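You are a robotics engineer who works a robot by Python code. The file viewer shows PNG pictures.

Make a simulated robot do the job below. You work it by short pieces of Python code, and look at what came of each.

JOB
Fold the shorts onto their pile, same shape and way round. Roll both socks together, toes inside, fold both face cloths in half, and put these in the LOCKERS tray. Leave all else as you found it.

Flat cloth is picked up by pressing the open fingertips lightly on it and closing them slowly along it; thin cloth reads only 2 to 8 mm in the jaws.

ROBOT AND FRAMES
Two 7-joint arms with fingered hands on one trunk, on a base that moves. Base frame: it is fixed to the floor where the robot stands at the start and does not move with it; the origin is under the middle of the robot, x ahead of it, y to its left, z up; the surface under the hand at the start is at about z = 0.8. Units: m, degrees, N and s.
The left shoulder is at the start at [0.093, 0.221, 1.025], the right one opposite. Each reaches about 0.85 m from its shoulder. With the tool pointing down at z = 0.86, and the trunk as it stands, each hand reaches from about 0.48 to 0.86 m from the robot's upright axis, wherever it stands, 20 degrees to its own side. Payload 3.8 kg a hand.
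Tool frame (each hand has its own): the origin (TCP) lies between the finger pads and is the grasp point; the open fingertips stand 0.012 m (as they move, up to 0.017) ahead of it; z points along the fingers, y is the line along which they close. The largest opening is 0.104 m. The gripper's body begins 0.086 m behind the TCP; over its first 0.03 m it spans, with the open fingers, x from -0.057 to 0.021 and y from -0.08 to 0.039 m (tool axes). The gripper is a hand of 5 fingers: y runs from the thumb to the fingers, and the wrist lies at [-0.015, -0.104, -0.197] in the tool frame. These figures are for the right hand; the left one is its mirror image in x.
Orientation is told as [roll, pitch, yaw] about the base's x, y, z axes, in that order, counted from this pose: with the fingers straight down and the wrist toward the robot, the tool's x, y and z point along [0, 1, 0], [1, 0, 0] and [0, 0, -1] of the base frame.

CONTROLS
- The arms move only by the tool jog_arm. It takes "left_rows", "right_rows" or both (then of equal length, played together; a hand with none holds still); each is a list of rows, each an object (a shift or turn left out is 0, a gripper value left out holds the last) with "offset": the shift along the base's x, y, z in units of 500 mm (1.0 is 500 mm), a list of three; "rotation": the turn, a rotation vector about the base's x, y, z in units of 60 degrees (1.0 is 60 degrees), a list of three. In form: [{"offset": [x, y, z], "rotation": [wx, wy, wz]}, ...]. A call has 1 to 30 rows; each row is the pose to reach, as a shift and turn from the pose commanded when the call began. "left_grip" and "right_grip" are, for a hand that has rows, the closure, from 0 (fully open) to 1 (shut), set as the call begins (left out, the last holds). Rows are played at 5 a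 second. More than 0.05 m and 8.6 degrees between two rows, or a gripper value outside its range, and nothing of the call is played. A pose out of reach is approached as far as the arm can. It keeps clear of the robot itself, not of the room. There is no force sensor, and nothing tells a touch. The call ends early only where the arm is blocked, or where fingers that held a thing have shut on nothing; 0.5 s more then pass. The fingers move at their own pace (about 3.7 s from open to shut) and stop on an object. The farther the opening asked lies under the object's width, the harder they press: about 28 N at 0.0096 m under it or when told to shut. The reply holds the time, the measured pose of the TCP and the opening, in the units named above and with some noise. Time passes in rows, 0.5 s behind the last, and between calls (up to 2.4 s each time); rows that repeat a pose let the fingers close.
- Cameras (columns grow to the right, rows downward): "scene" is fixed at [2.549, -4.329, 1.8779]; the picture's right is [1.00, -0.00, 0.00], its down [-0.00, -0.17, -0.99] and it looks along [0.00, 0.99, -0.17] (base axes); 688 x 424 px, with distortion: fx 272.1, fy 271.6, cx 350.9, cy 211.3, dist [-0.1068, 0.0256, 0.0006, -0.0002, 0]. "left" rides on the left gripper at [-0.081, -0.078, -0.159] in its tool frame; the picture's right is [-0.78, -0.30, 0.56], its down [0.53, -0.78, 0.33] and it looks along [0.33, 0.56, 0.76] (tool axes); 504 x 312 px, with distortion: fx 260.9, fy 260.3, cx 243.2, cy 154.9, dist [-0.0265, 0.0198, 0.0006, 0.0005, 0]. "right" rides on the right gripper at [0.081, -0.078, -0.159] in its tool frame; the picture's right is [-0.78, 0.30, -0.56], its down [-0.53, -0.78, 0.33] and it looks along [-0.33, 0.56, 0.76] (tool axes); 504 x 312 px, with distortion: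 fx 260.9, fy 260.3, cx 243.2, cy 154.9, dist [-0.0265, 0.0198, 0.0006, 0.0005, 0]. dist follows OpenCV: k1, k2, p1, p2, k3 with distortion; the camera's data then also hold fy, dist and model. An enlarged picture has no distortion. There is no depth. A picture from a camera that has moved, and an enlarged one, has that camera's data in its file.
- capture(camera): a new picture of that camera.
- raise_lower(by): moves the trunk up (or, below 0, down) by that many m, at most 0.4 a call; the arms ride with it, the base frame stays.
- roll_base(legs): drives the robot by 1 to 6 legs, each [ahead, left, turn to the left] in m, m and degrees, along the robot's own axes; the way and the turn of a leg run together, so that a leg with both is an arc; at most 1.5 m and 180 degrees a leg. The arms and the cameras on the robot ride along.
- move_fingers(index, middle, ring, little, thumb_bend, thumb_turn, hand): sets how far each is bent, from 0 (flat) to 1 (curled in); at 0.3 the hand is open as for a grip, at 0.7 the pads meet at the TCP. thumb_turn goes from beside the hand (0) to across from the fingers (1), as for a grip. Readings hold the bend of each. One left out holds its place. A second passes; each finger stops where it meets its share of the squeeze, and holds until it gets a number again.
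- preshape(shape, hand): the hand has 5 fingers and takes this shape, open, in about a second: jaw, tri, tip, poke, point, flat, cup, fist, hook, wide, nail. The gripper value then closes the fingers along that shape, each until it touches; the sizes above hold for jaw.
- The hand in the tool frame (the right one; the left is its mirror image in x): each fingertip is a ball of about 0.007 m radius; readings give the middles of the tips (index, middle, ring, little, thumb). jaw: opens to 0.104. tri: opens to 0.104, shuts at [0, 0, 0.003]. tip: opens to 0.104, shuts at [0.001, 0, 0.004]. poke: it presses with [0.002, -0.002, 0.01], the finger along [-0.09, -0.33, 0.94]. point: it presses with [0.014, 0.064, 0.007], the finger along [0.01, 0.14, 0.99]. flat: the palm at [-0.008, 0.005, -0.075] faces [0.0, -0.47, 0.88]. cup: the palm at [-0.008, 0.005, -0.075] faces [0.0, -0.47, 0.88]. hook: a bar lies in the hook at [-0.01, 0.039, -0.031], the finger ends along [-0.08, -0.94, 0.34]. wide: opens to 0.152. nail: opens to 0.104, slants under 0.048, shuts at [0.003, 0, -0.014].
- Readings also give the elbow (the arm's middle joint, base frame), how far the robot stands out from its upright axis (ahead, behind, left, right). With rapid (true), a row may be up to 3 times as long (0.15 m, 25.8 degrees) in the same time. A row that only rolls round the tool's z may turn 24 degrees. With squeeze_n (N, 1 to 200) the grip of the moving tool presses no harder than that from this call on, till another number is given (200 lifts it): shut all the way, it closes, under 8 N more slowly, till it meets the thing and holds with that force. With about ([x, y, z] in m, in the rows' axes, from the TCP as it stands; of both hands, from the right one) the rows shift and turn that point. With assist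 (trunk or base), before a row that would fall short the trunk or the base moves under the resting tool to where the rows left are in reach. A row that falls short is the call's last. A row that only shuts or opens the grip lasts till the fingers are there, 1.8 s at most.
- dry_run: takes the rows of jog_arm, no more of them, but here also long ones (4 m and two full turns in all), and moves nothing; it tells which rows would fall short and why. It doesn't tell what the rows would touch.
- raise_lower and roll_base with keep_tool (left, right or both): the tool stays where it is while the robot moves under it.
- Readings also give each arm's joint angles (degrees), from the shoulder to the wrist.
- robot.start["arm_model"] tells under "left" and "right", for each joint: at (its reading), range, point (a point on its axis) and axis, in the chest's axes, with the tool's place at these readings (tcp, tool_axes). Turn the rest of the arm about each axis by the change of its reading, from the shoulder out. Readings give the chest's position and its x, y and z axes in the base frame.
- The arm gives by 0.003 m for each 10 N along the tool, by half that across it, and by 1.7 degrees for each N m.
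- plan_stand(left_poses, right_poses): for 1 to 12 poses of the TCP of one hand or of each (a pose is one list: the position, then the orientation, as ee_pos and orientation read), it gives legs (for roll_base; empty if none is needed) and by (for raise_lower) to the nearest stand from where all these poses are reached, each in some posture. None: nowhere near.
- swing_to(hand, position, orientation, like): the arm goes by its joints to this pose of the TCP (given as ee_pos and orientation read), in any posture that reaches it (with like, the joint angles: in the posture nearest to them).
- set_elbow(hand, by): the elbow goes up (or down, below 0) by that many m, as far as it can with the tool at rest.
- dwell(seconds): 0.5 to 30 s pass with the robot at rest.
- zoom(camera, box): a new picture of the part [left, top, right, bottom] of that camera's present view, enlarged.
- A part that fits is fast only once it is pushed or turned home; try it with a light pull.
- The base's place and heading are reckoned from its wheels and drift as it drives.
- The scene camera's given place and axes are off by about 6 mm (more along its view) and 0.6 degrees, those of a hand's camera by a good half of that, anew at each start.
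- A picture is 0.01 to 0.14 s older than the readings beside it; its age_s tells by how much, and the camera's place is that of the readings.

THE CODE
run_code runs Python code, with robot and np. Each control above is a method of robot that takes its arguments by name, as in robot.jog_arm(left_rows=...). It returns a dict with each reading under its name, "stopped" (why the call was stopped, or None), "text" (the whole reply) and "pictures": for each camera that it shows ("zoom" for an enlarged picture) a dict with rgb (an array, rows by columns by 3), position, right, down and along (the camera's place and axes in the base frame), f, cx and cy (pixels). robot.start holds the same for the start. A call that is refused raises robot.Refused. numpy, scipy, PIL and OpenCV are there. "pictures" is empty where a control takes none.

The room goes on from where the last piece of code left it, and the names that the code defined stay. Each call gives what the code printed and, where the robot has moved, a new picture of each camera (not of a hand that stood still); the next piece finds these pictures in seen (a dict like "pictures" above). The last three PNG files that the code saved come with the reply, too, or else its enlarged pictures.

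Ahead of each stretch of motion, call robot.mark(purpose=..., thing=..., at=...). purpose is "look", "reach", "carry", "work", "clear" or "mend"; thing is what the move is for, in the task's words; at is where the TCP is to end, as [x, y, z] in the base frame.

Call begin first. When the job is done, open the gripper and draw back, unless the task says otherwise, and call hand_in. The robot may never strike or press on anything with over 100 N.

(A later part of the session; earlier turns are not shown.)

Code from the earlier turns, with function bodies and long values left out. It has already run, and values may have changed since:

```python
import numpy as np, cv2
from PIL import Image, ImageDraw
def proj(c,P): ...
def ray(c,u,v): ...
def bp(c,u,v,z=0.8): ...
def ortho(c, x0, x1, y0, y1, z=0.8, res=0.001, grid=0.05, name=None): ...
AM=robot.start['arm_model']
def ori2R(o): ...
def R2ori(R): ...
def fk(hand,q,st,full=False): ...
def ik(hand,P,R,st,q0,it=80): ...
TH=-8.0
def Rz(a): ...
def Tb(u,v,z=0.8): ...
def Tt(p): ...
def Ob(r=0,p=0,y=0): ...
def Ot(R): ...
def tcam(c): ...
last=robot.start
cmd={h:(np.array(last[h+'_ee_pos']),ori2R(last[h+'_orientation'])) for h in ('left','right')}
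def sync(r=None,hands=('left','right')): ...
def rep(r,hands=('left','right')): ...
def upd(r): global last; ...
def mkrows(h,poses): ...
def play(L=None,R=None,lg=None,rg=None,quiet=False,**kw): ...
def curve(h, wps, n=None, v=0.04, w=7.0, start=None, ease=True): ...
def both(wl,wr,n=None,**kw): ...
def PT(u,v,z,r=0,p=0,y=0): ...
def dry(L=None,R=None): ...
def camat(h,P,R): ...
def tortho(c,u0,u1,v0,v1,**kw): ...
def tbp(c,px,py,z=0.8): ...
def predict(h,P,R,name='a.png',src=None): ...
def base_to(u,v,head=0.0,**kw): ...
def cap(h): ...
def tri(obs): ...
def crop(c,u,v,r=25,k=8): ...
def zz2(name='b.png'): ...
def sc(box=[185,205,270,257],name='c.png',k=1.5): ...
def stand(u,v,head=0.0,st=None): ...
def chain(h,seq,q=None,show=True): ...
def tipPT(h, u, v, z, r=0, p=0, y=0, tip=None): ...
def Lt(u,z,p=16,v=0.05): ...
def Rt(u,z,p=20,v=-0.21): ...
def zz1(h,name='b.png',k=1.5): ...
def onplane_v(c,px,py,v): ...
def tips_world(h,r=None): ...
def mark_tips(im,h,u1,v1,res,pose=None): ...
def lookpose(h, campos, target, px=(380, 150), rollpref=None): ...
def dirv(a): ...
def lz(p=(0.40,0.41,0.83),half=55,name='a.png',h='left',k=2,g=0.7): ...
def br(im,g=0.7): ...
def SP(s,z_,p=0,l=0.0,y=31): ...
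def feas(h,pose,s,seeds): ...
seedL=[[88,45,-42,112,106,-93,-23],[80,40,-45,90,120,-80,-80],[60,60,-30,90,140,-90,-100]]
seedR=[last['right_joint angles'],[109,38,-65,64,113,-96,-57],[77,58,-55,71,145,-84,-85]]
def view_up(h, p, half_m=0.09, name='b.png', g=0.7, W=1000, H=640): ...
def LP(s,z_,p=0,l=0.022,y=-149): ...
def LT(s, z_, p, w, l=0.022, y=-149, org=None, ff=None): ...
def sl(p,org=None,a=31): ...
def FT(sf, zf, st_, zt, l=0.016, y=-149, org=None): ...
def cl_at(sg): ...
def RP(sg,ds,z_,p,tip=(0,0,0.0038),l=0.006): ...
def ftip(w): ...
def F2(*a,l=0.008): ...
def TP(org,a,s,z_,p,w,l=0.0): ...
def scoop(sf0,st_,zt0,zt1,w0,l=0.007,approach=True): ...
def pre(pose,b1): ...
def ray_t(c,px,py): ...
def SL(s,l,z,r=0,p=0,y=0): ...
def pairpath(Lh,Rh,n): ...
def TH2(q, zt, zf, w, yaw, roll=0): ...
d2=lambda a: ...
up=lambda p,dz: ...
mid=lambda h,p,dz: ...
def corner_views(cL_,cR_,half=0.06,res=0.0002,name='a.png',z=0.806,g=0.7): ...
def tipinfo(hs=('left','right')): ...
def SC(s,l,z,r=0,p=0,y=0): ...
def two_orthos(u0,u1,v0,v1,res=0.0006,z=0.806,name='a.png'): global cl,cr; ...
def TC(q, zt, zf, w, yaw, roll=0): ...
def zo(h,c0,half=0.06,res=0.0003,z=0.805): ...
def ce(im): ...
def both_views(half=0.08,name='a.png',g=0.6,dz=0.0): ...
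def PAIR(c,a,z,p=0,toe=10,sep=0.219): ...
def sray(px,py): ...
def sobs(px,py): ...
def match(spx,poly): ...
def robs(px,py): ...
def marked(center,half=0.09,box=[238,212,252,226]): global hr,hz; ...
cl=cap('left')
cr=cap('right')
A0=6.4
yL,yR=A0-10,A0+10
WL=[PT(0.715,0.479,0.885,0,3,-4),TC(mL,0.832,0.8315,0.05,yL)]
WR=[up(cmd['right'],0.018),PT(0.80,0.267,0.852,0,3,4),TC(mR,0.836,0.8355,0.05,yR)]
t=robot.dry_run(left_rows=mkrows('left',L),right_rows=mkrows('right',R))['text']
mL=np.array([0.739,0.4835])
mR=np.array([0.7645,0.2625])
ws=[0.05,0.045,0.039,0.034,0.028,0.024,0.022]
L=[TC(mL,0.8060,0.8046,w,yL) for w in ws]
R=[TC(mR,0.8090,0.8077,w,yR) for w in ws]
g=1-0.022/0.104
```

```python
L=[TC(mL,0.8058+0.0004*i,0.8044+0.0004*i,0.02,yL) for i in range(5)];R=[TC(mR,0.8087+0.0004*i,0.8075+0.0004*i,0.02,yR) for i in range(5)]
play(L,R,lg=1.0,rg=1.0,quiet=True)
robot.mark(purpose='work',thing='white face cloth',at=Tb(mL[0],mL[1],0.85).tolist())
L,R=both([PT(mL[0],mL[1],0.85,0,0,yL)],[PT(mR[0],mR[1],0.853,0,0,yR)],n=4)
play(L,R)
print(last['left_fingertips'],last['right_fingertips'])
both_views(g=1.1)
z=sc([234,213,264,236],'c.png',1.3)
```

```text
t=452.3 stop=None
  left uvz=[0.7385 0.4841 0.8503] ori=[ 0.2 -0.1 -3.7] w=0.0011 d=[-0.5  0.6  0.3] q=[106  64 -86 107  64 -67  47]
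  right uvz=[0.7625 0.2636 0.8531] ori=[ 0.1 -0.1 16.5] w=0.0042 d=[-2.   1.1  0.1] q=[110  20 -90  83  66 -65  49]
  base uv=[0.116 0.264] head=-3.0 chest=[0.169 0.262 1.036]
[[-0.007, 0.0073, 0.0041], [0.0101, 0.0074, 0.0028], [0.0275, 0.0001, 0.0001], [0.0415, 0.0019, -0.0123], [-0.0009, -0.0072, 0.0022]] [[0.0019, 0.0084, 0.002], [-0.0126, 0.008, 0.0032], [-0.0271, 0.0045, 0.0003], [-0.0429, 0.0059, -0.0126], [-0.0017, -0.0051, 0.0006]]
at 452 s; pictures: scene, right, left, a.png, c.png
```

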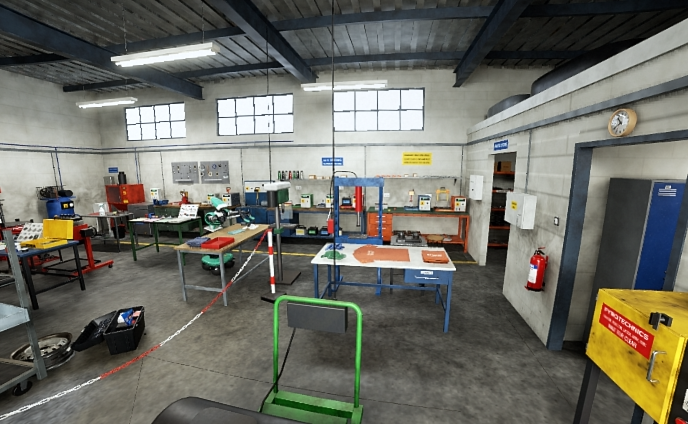

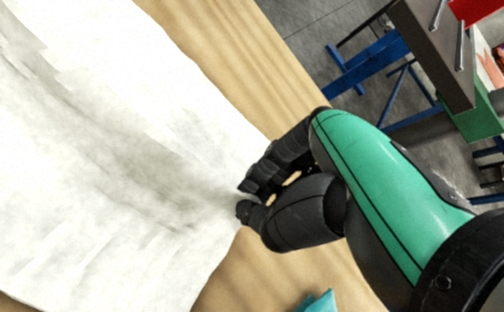

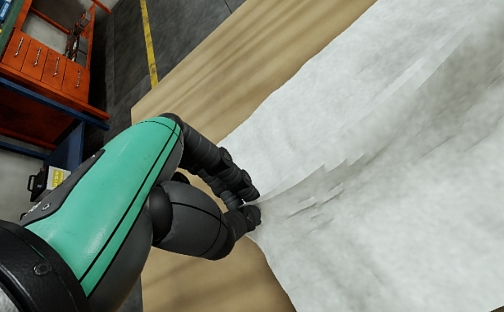

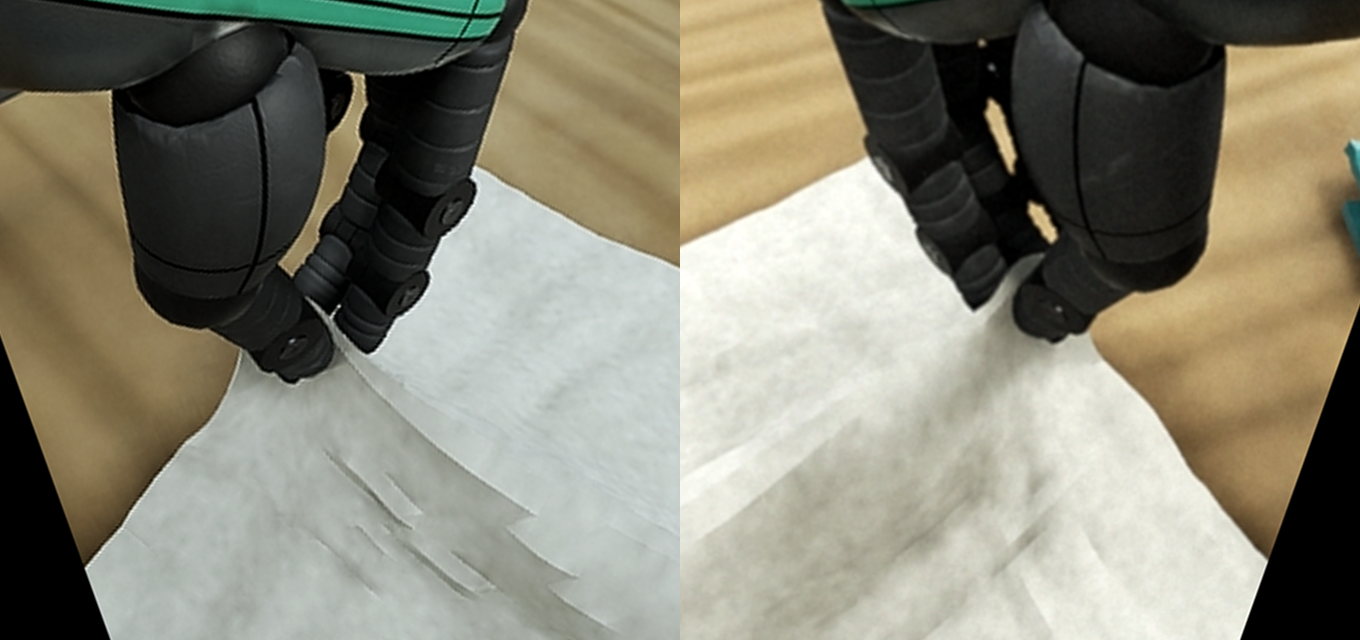

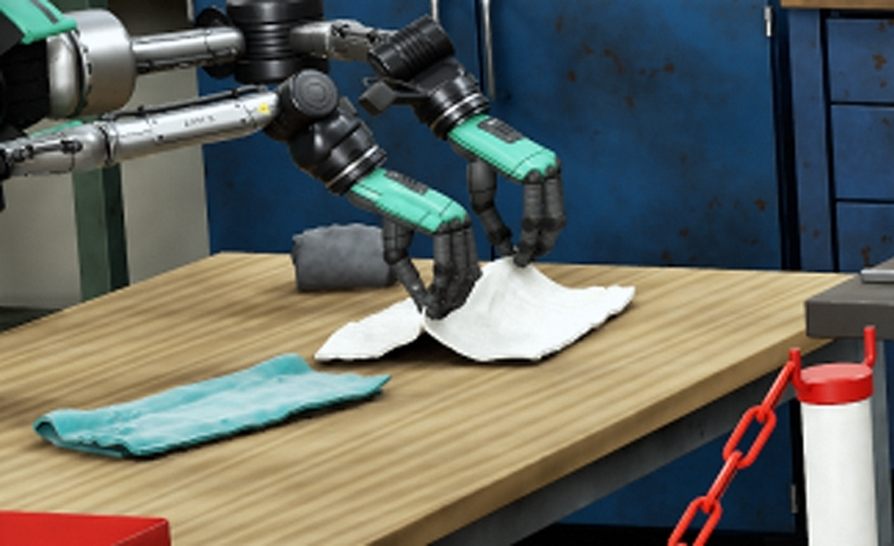

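```python
print(last['stands out'],last['trunk travel left (down, up)'])
SEP=0.2225
def REL(ah,lf):
    b=last['robot x, y, heading'];hd=b[2]-TH;return Tt([b[0],b[1],0])[:2]+ah*d2(hd)+lf*d2(hd+90)
Wc=[PAIR((0.751,0.365),6,0.91,0,sep=SEP),PAIR((0.74,0.30),4,0.985,0,sep=SEP),PAIR(REL(0.605,-0.20),-3.6,1.015,0,sep=SEP)]
L,R=both([w[0] for w in Wc],[w[1] for w in Wc],v=0.028)
print(len(L))
for p_ in (5,0,-5):
    W2=[PAIR(REL(0.61,-0.21),-3.6,0.955,p_,sep=SEP),PAIR(REL(0.665,-0.21),-3.6,0.875,p_,sep=SEP),PAIR(REL(0.725,-0.21),-3.6,0.83,p_,sep=SEP)]
    L2=curve('left',[w[0] for w in W2],n=8,start=L[-1]);R2=curve('right',[w[1] for w in W2],n=8,start=R[-1])
    print(p_,robot.dry_run(left_rows=mkrows('left',L+L2),right_rows=mkrows('right',R+R2))['text'].split('\n')[0])
```

```text
[0.7, 0.38, 0.54, 0.36] [-0.118, 0.338]
18
5 every row is in reach
0 every row is in reach
-5 every row is in reach
at 452 s; pictures: scene
```

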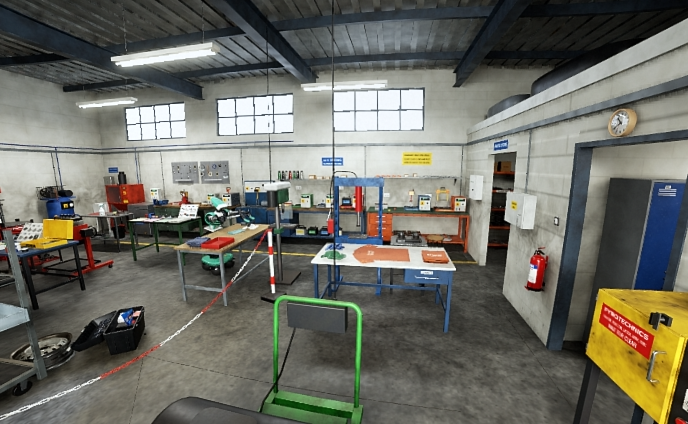

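```python
Wc=[PAIR((0.751,0.370),6.2,0.935,0,sep=SEP),PAIR((0.74,0.29),4,1.0,0,sep=SEP),PAIR(REL(0.605,-0.20),-3.6,1.015,0,sep=SEP)]
L,R=both([w[0] for w in Wc],[w[1] for w in Wc],v=0.028)
print(np.round([np.linalg.norm(a[0]-b[0]) for a,b in zip(L,R)],3))
robot.mark(purpose='work',thing='white face cloth',at=Wc[-1][1][0].tolist())
play(L,R)
print(last['left_fingertips'],last['right_fingertips'])
z=sc([224,205,259,238],'c.png',1.7)
```

```text
[0.222 0.223 0.223 0.223 0.223 0.223 0.224 0.223 0.223 0.223 0.223 0.223
 0.223 0.223 0.223 0.223 0.223 0.223 0.223]
t=456.8 stop=None
  left uvz=[0.716  0.1444 1.0154] ori=[  0.    0.1 -13.3] w=0.0011 d=[-0.6  1.2  0.4] q=[125   8 -81  74  73 -86  56]
  right uvz=[ 0.7015 -0.0781  1.0174] ori=[0.  0.1 6.6] w=0.0004 d=[-1.1  0.7 -0.1] q=[121  64 -76  93  85 -81  20]
  base uv=[0.116 0.264] head=-3.0 chest=[0.169 0.262 1.036]
[[-0.007, 0.0073, 0.0041], [0.0101, 0.0074, 0.0028], [0.0275, 0.0001, 0.0001], [0.0415, 0.0019, -0.0123], [-0.0009, -0.0072, 0.0022]] [[0.0042, 0.0098, 0.0043], [-0.0122, 0.0076, 0.0041], [-0.0262, 0.0008, -0.0001], [-0.0432, 0.004, -0.012], [-0.0005, -0.0049, 0.002]]
at 457 s; pictures: scene, right, left, c.png
```

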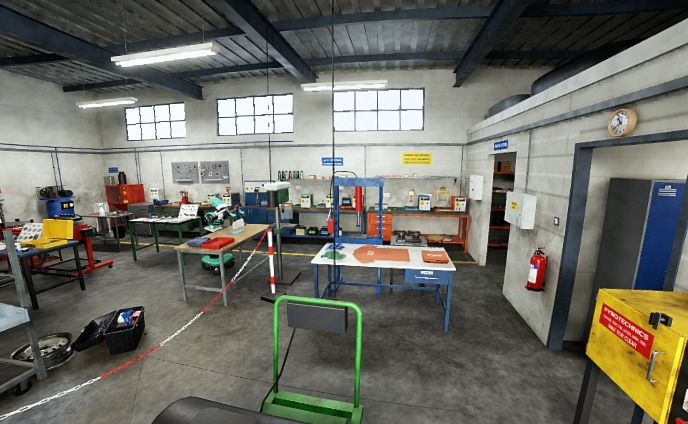

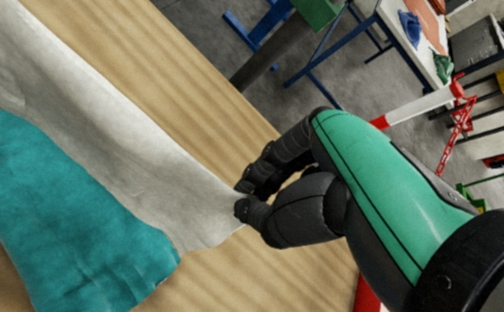

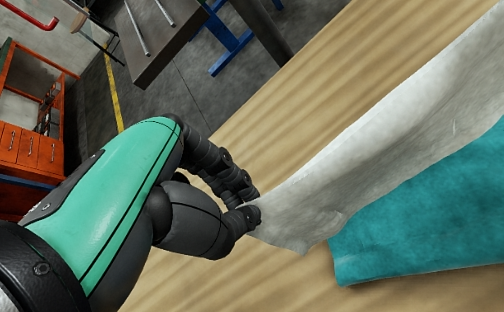

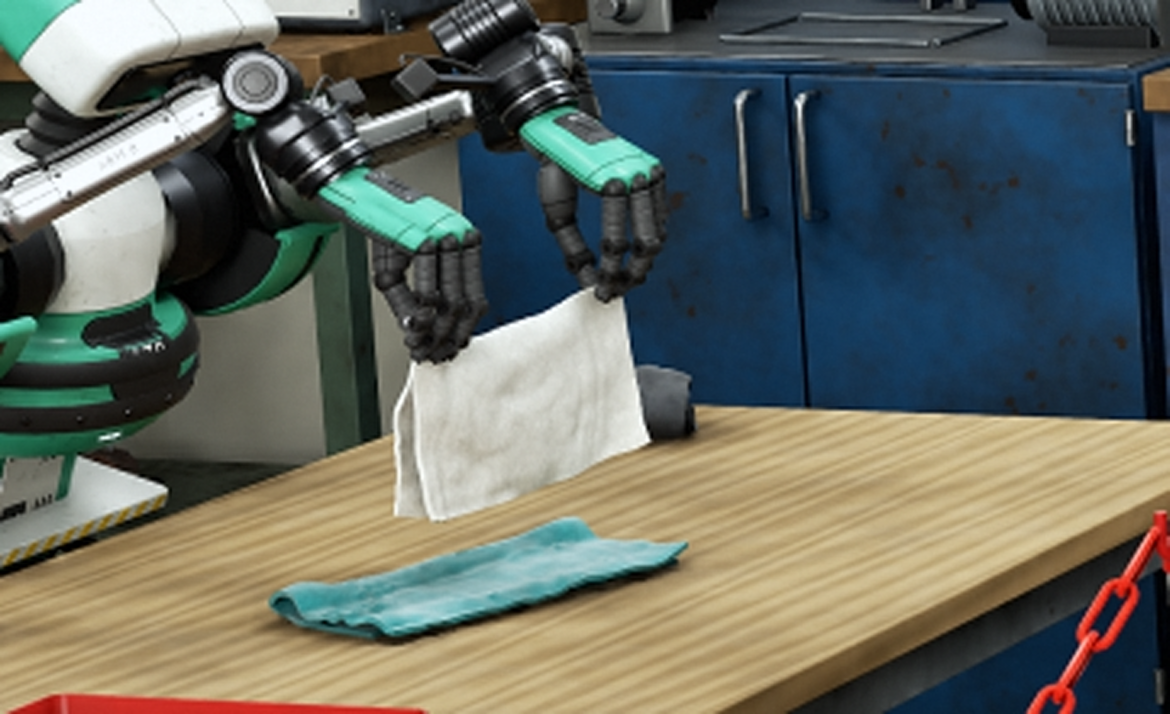

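```python
robot.mark(purpose='carry',thing='white face cloth',at=Tb(0.77,-0.79,0.83).tolist())
r=upd(robot.roll_base(legs=[[-0.005,-0.69,0]]));sync(r);rep(r)
print(r['stopped'],last['left_fingertips'],last['right_fingertips'])
two_orthos(0.50,1.02,-0.98,-0.38,res=0.0009,z=0.862)
z=sc([185,208,240,255],'c.png',1.7)
```

```text
t=460.9 stop=None
  left uvz=[ 0.6721 -0.5721  1.0149] ori=[  0.1   0.1 -14. ] w=0.0011 d=[0. 0. 0.] q=[124   7 -81  74  73 -86  56]
  right uvz=[ 0.6547 -0.7941  1.0169] ori=[0.1 0.  5.8] w=0.0004 d=[0. 0. 0.] q=[121  64 -76  93  85 -81  20]
  base uv=[ 0.073 -0.442] head=-3.9 chest=[ 0.127 -0.448  1.036]
None [[-0.007, 0.0073, 0.0041], [0.0101, 0.0074, 0.0028], [0.0275, 0.0001, 0.0001], [0.0415, 0.0019, -0.0123], [-0.0009, -0.0072, 0.0022]] [[0.0042, 0.0098, 0.0043], [-0.0122, 0.0076, 0.0041], [-0.0262, 0.0008, -0.0001], [-0.0432, 0.004, -0.012], [-0.0005, -0.0049, 0.002]]
at 461 s; pictures: scene, right, left, a.png, c.png
```

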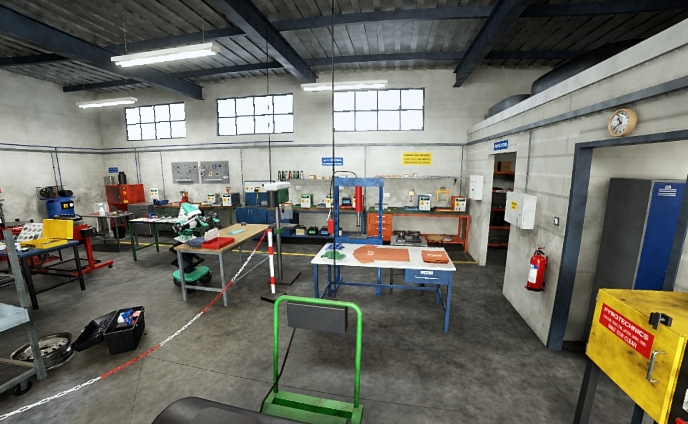

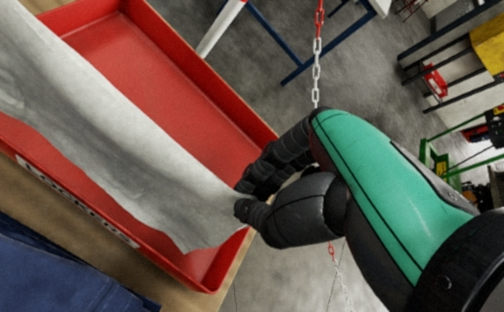

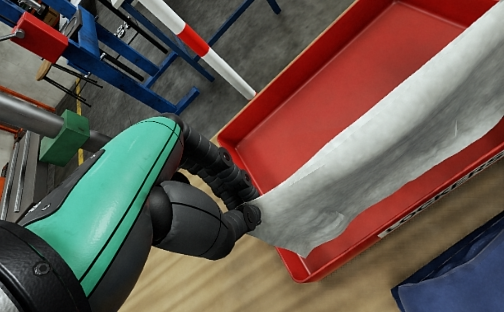

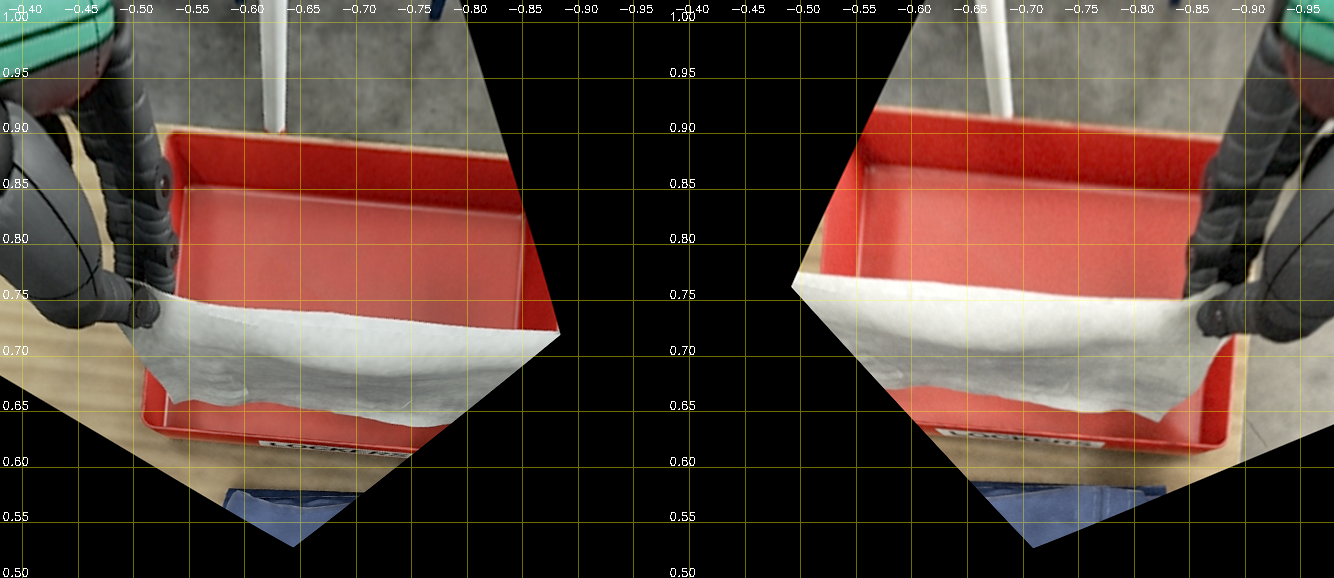

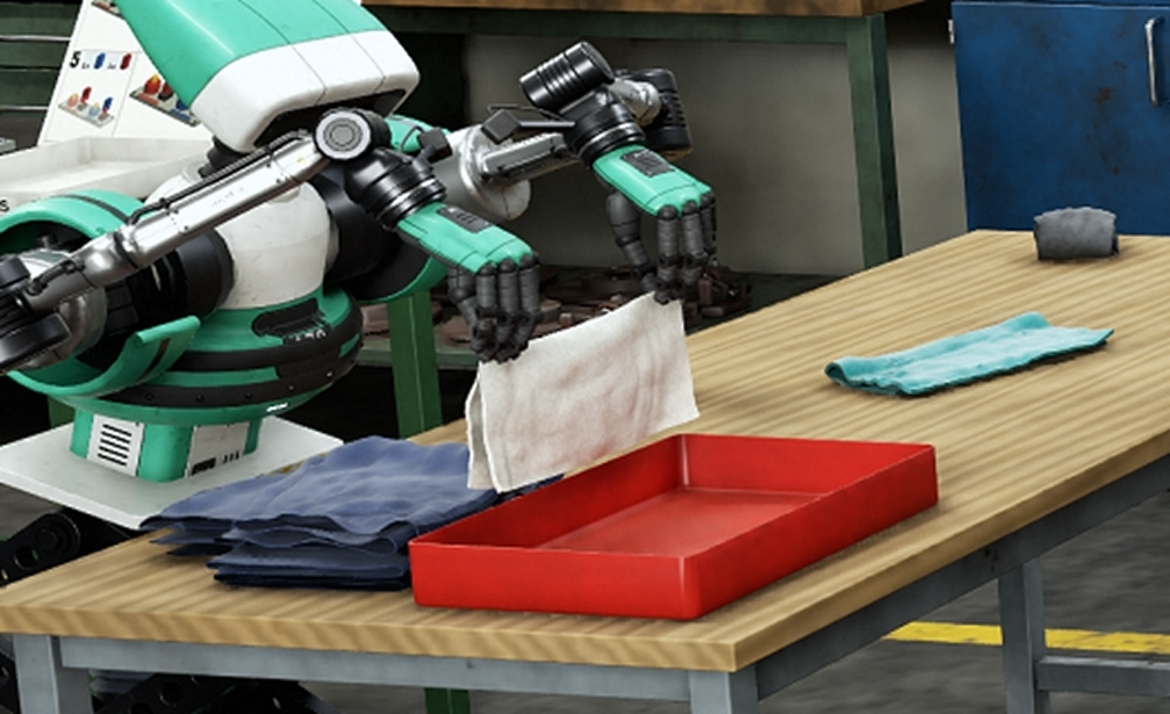

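```python
TN=np.array([0.637,-0.512]);TA=-4.7
def TR(e1,e2): return TN+e1*d2(TA)+e2*d2(TA-90)
print(np.round([(Tt(cmd[h][0])[:2]-TN)@d2(TA) for h in ('left','right')],3),np.round([(Tt(cmd[h][0])[:2]-TN)@d2(TA-90) for h in ('left','right')],3))
Wt=[PAIR(TR(0.034,0.186),TA,0.995,0,sep=SEP),PAIR(TR(0.022,0.188),TA,0.962,2,sep=SEP),PAIR(TR(0.044,0.188),TA,0.93,3,sep=SEP),PAIR(TR(0.092,0.188),TA,0.872,5,sep=SEP),PAIR(TR(0.128,0.188),TA,0.831,7,sep=SEP)]
L,R=both([w[0] for w in Wt],[w[1] for w in Wt],n=18)
print(robot.dry_run(left_rows=mkrows('left',L),right_rows=mkrows('right',R))['text'])
im=cap('right');im2=cap('left')
outs=[]
for c in (im2,im):
    o=br(cv2.resize(c['rgb'],None,fx=1.35,fy=1.35),0.8).copy()
    for zz_ in (0.862,0.805):
        pts=np.array([proj(c,Tb(*TR(a,b),zz_))*1.35 for a,b in [(0,0),(0.134,0),(0.268,0),(0.268,0.18),(0.268,0.365),(0.134,0.365),(0,0.365),(0,0.18)]])
        for i in range(8):
            p,q=pts[i],pts[(i+1)%8]
            if np.all(np.isfinite([p,q])): cv2.line(o,tuple(p.astype(int).tolist()),tuple(q.astype(int).tolist()),(0,255,0) if zz_>0.85 else (0,255,255),1)
    outs.append(o)
Image.fromarray(np.hstack(outs)).save('a.png')
```

```text
[0.04  0.041] [0.057 0.28 ]
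every row is in reach
left fingertips at the last pose, as now bent (base frame): [[0.671, -0.705, 0.827], [0.677, -0.69, 0.828], [0.678, -0.671, 0.832], [0.687, -0.659, 0.843], [0.659, -0.694, 0.831]]
right fingertips at the last pose, as now bent (base frame): [[0.627, -0.91, 0.829], [0.625, -0.926, 0.829], [0.618, -0.94, 0.834], [0.622, -0.957, 0.845], [0.613, -0.914, 0.833]]
at 464 s; pictures: scene, a.png
```

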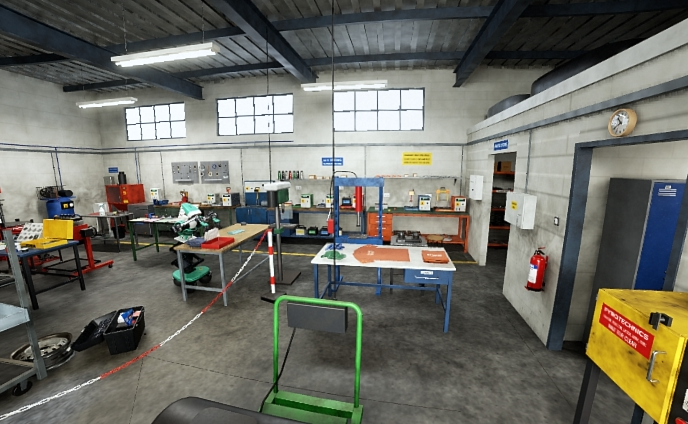

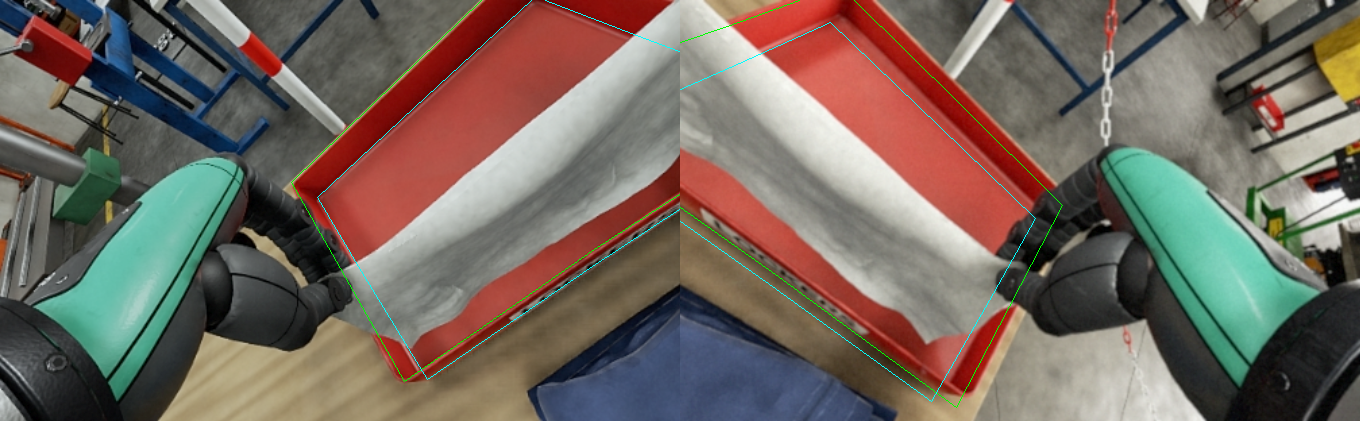

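```python
Wt=[PAIR(TR(0.039,0.186),TA,0.995,0,sep=SEP),PAIR(TR(0.031,0.188),TA,0.962,2,sep=SEP),PAIR(TR(0.051,0.188),TA,0.93,3,sep=SEP),PAIR(TR(0.096,0.188),TA,0.873,5,sep=SEP),PAIR(TR(0.130,0.188),TA,0.832,7,sep=SEP)]
L,R=both([w[0] for w in Wt],[w[1] for w in Wt],n=18)
robot.mark(purpose='carry',thing='white face cloth',at=Wt[-1][1][0].tolist())
play(L,R)
z=sc([195,228,235,255],'c.png',1.7)
```

```text
t=468.0 stop=None
  left uvz=[ 0.7603 -0.5968  0.8324] ori=[  0.    6.8 -14.6] w=0.0011 d=[-0.   2.3  0.4] q=[108 -10 -86  37  69 -68  39]
  right uvz=[ 0.7424 -0.8189  0.8344] ori=[0.1 7.1 5.5] w=0.0004 d=[ 0.4  1.9 -0.1] q=[105  52 -83  70  82 -65   9]
  base uv=[ 0.068 -0.436] head=-3.8 chest=[ 0.127 -0.445  1.035]
at 468 s; pictures: scene, right, left, c.png
```

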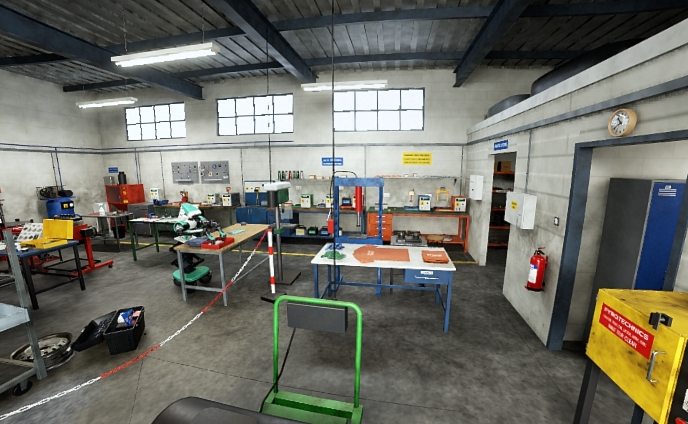

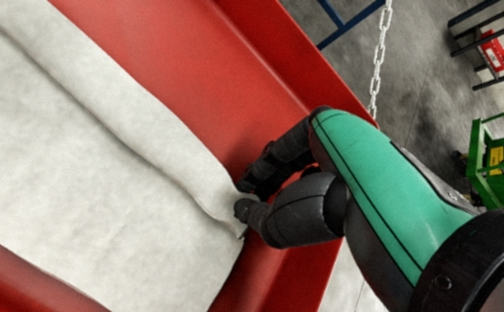

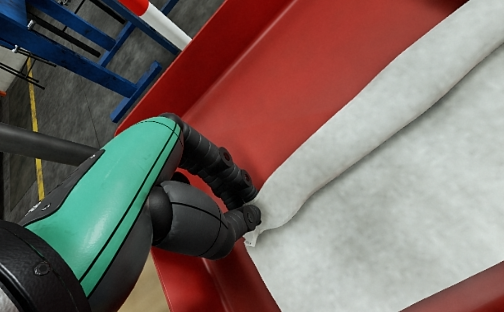

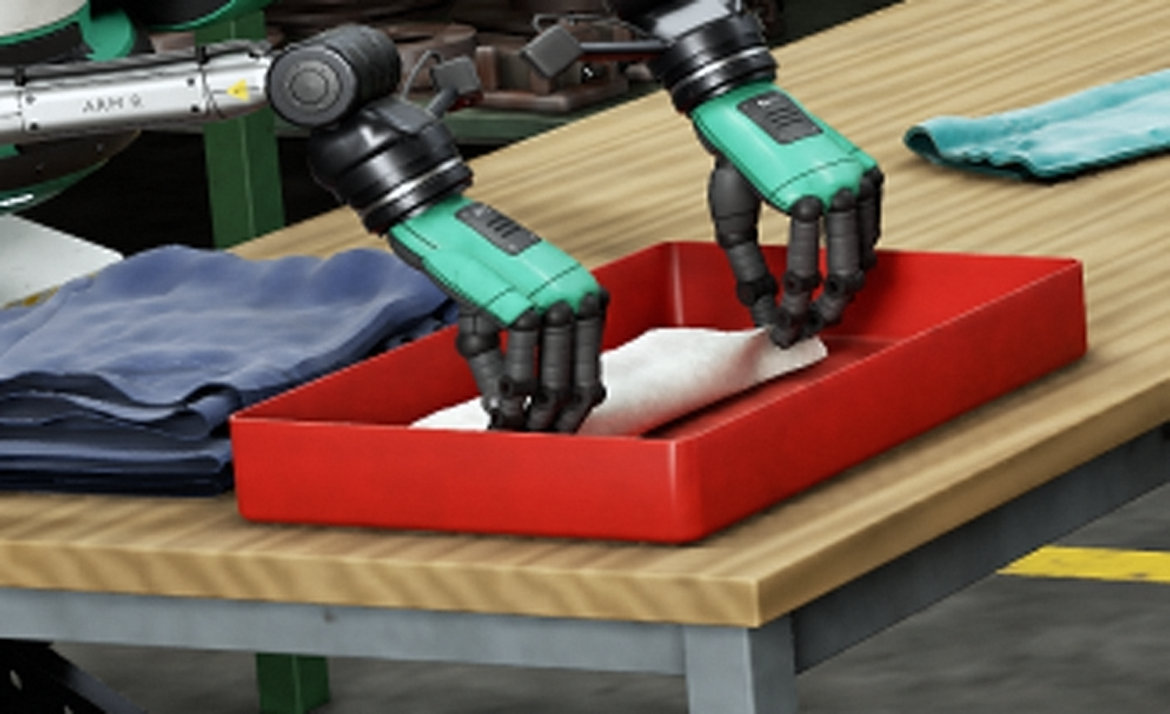

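```python
Wa=[PAIR(TR(0.136,0.188),TA,0.832,5,sep=SEP),PAIR(TR(0.141,0.188),TA,0.838,2,sep=SEP)]
L,R=both([w[0] for w in Wa],[w[1] for w in Wa],n=5,ease=False)
Wb=[PAIR(TR(0.138,0.188),TA,0.872,2,sep=SEP)]
L+=curve('left',[w[0] for w in Wb],n=3,start=L[-1]);R+=curve('right',[w[1] for w in Wb],n=3,start=R[-1])
t=robot.dry_run(left_rows=mkrows('left',L),right_rows=mkrows('right',R))['text'];print(t[:300])
if 'every row is in reach' in t:
    robot.mark(purpose='clear',thing='white face cloth',at=R[-1][0].tolist())
    g=1-0.046/0.104
    play(L,R,lg=g,rg=g)
    z=sc([195,228,235,255],'c.png',1.7)
```

```text
every row is in reach
left fingertips at the last pose, as now bent (base frame): [[0.681, -0.707, 0.868], [0.687, -0.692, 0.869], [0.688, -0.673, 0.873], [0.696, -0.661, 0.884], [0.669, -0.697, 0.871]]
right fingertips at the last pose, as now bent (base frame): [[0.637, -0.912, 0.871], [0.636, -0.
t=470.1 stop=None
  left uvz=[ 0.7681 -0.5965  0.8725] ori=[ -0.1   2.1 -14.6] w=0.0452 d=[-0.2  3.3  0.5] q=[111  -7 -88  42  69 -68  43]
  right uvz=[ 0.7498 -0.8193  0.8747] ori=[-0.1  2.   5.4] w=0.0464 d=[-0.2  2.2  0.2] q=[107  53 -81  72  81 -64  10]
  base uv=[ 0.068 -0.436] head=-3.8 chest=[ 0.127 -0.445  1.036]
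at 470 s; pictures: scene, right, left, c.png
```

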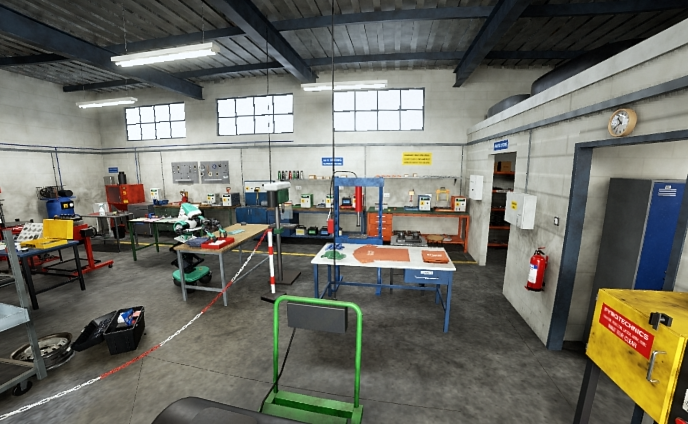

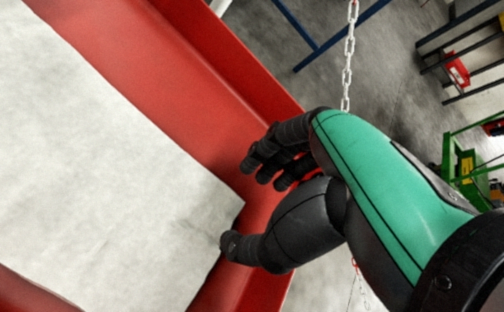

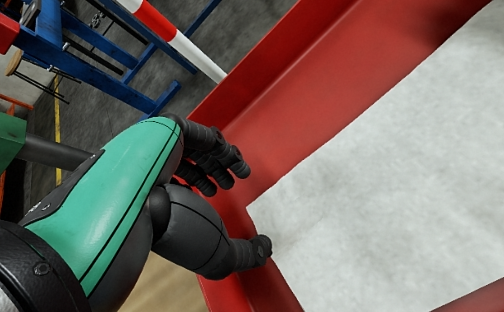

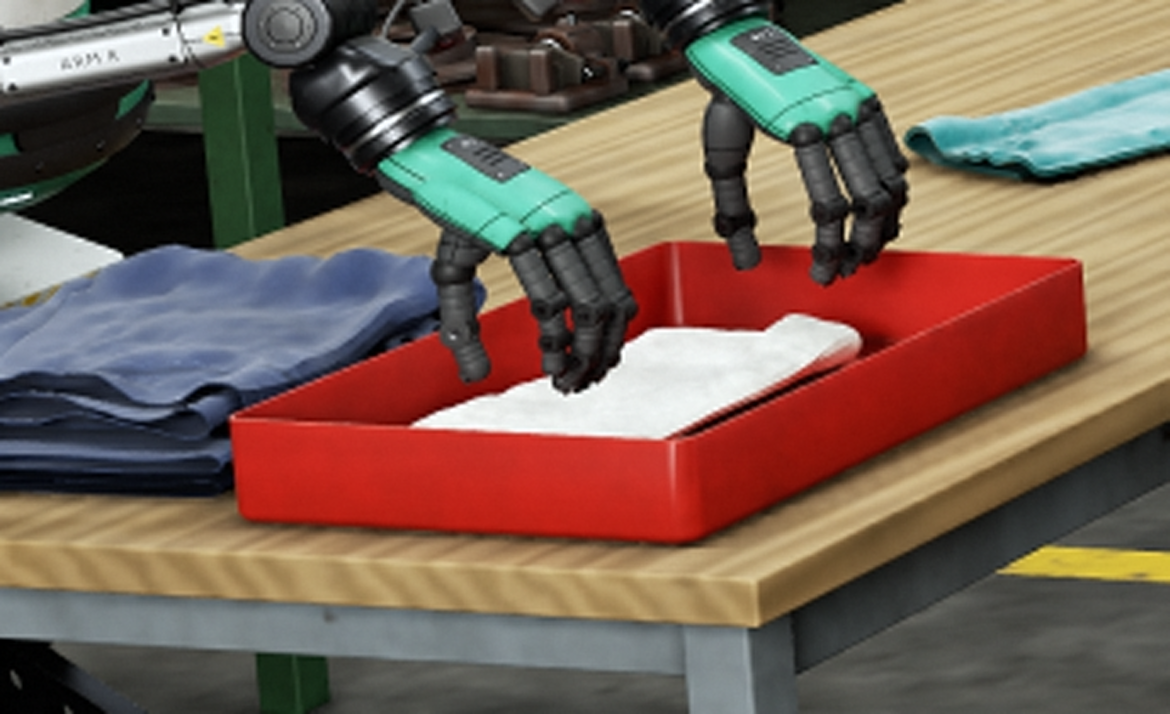

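```python
for vb in (0.03,0.10,0.16):
    b1=(0.068+(vb+0.436)*np.tan(np.radians(3.8)),vb,-3.8)
    Lp=[pre(PT(0.50,0.60,0.95,0,3,-60),b1),pre(PT(0.51,0.585,0.835,0,10,-60),b1)]
    Rp=[pre(PT(0.645,0.02,0.94,0,4,-18),b1),pre(PT(0.685,0.018,0.815,0,0,-21),b1)]
    L=curve('left',[PT(0.72,-0.52,0.96,0,2,-20)]+Lp,n=25,v=0.2,w=40);R=curve('right',[PT(0.70,-0.78,0.96,0,2,0)]+Rp,n=25,v=0.2,w=40)
    L=[L[i] for i in np.linspace(0,len(L)-1,25).round().astype(int)];R=[R[i] for i in np.linspace(0,len(R)-1,25).round().astype(int)]
    print(vb,robot.dry_run(left_rows=mkrows('left',L),right_rows=mkrows('right',R))['text'].split('\n')[0:2])
    s_=stand(*b1)
    print(np.round(feas('left',PT(0.51,0.585,0.835,0,10,-60),s_,seedL)[0]),np.round(feas('right',PT(0.685,0.018,0.815,0,0,-21),s_,seedR)[0]))
print([j['range'] for j in AM['right']['joints']] if 'joints' in AM['right'] else AM['right'].keys())
```

```text
0.03 ['every row is in reach', 'left fingertips at the last pose, as now bent (base frame): [[0.497, 0.023, 0.826], [0.512, 0.03, 0.826], [0.529, 0.035, 0.83], [0.544, 0.037, 0.842], [0.48, 0.081, 0.838]]']
[ 60. 110. -56.  85. 133. -76. -84.] [100.  15. -84.  93.  46. -97.  91.]
0.1 ['every row is in reach', 'left fingertips at the last pose, as now bent (base frame): [[0.482, -0.046, 0.826], [0.498, -0.039, 0.826], [0.514, -0.034, 0.83], [0.53, -0.032, 0.842], [0.465, 0.013, 0.838]]']
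[ 61. 116. -57. 101. 133. -68. -74.] [ 99.  27. -83. 103.  47. -95.  89.]
0.16 ['every row is in reach', 'left fingertips at the last pose, as now bent (base frame): [[0.47, -0.105, 0.826], [0.486, -0.098, 0.826], [0.502, -0.093, 0.83], [0.517, -0.091, 0.842], [0.453, -0.046, 0.838]]']
[ 62. 118. -55. 113. 131. -63. -66.] [ 99.  38. -83. 109.  48. -92.  85.]
dict_keys(['at', 'range', 'point', 'axis', 'slides', 'tcp', 'tool_axes'])
at 470 s; pictures: scene
```

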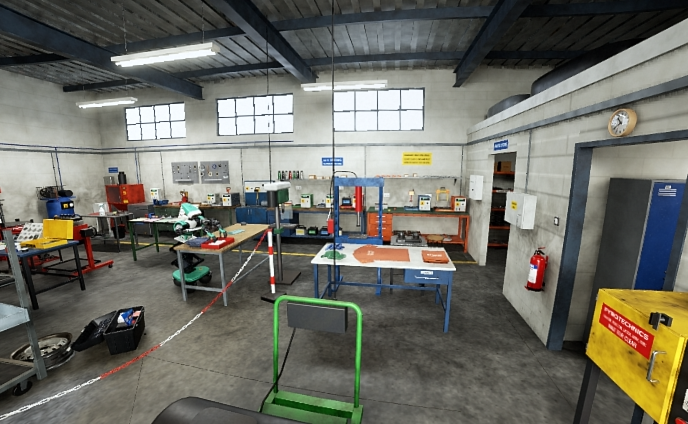

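```python
print(AM['right']['range'])
b1=(0.068+(0.10+0.436)*np.tan(np.radians(3.8))-0.004,0.10,-3.8)
robot.mark(purpose='clear',thing='LOCKERS tray',at=Tb(0.70,-0.79,0.965).tolist())
L,R=both([PT(0.755,-0.585,0.92,0,2,-15),PT(0.705,-0.55,0.965,0,4,-18)],[PT(0.74,-0.815,0.92,0,2,5),PT(0.695,-0.785,0.965,0,4,4)],v=0.028)
play(L,R)
two_orthos(0.58,0.96,-0.93,-0.46,res=0.0007,z=0.815)
wt_l,wt_r=cl,cr
view_up('left',(0.70,-0.60,0.815),0.10,'b.png',g=1.2);view_up('right',(0.68,-0.80,0.815),0.10,'c.png',g=1.2);
```

```text
[[-66.0, 170.0], [-23.0, 147.0], [-147.0, 147.0], [2.0, 144.0], [-164.0, 164.0], [-115.0, 115.0], [-172.0, 172.0]]
t=471.9 stop=None
  left uvz=[ 0.7056 -0.5475  0.9653] ori=[ -0.3   3.9 -18. ] w=0.0452 d=[0.6 2.5 0.3] q=[119  10 -82  70  74 -80  47]
  right uvz=[ 0.6955 -0.7826  0.9653] ori=[0.1 3.9 4.2] w=0.0464 d=[0.5 2.4 0.3] q=[116  57 -78  85  82 -78  20]
  base uv=[ 0.068 -0.436] head=-3.8 chest=[ 0.127 -0.445  1.037]
at 472 s; pictures: scene, right, left, a.png, b.png, c.png
```

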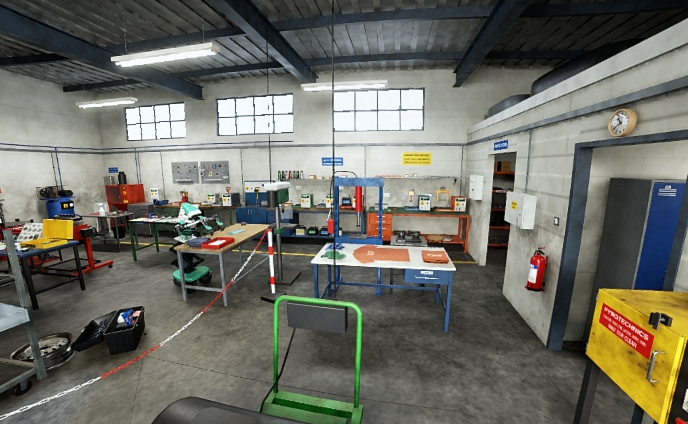

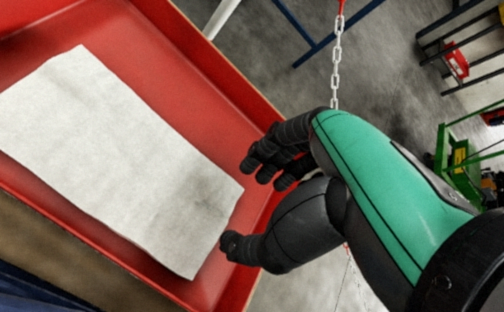

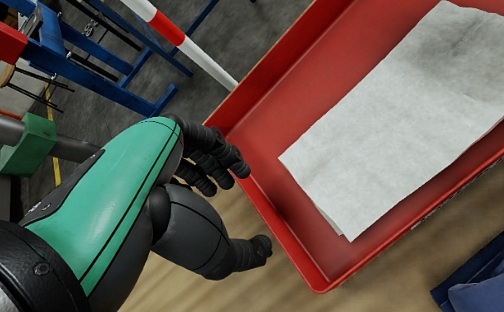

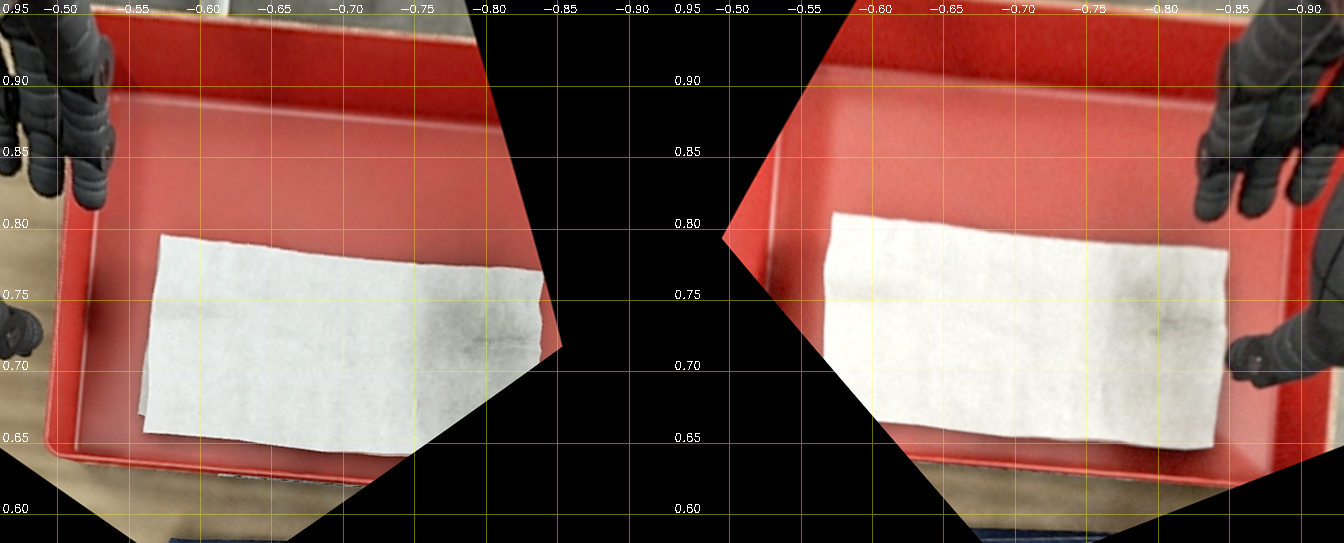

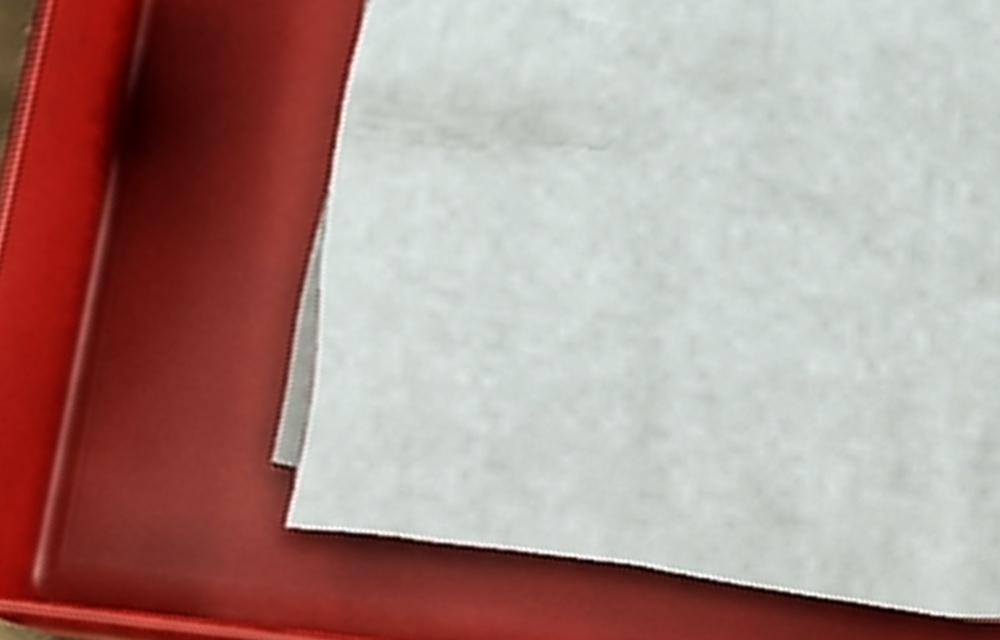

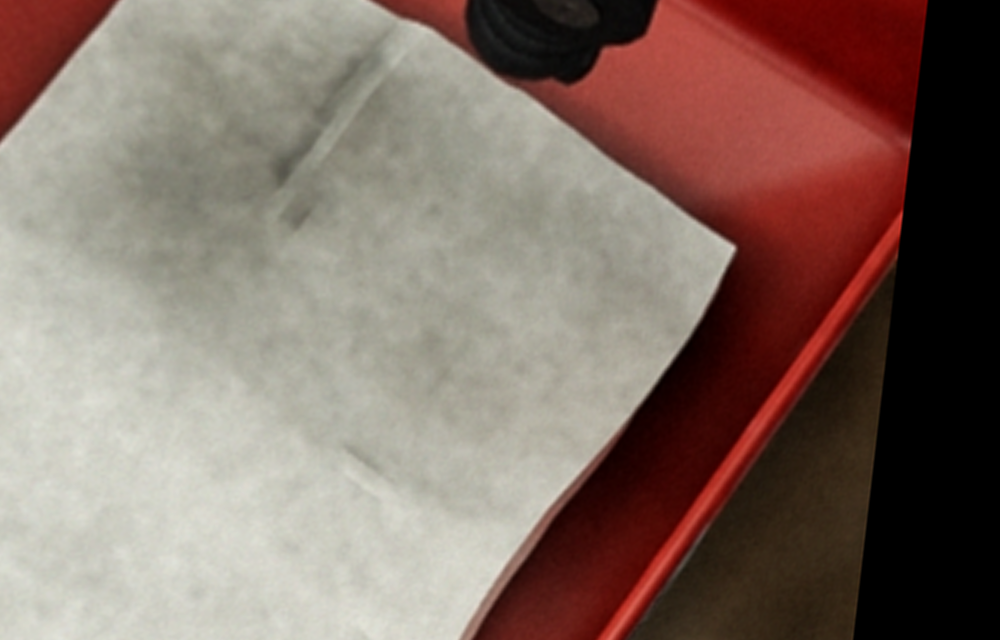

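```python
pl_=pre(PT(0.49,0.615,0.965,0,3,-60),b1);pr_=pre(PT(0.645,0.015,0.945,0,4,-18),b1)
L,R=both([pl_],[pr_],v=0.04)
t=robot.dry_run(left_rows=mkrows('left',L),right_rows=mkrows('right',R))['text'];print(len(L),t[:200])
print(np.round(Tt(pl_[0]),3),np.round(Tt(pr_[0]),3))
if 'every row is in reach' in t:
    robot.mark(purpose='reach',thing='teal face cloth and sock roll',at=Tb(0.685,0.018,0.815).tolist())
    play(L,R,lg=0.0,rg=1-0.05/0.104,quiet=True)
    base_to(*b1)
    cl=cap('left');cr=cap('right')
    tortho(cr,0.52,0.86,-0.17,0.23,z=0.81,res=0.0005,name='a.png')
    vr1=view_up('left',(0.51,0.585,0.83),0.11,'b.png',g=0.55)
```

```text
20 every row is in reach
left fingertips at the last pose, as now bent (base frame): [[0.471, -0.015, 0.96], [0.487, -0.008, 0.96], [0.503, -0.002, 0.964], [0.518, 0.001, 0.976], [0.454, 0.045, 0.964]]
r
[0.459 0.079 0.965] [ 0.614 -0.521  0.945]
t=480.3 stop=None
  left uvz=[0.5015 0.6226 0.9659] ori=[  0.    3.  -60.7] w=0.0965 d=[0. 0. 0.] q=[ 114  106  -70   88  121 -103  -63]
  right uvz=[0.6473 0.0205 0.9459] ori=[ -0.2   3.8 -18.7] w=0.0490 d=[0. 0. 0.] q=[121  30 -84 105  72 -98  86]
  base uv=[0.109 0.109] head=-4.7 chest=[0.162 0.102 1.035]
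at 481 s; pictures: scene, right, left, a.png, b.png
```

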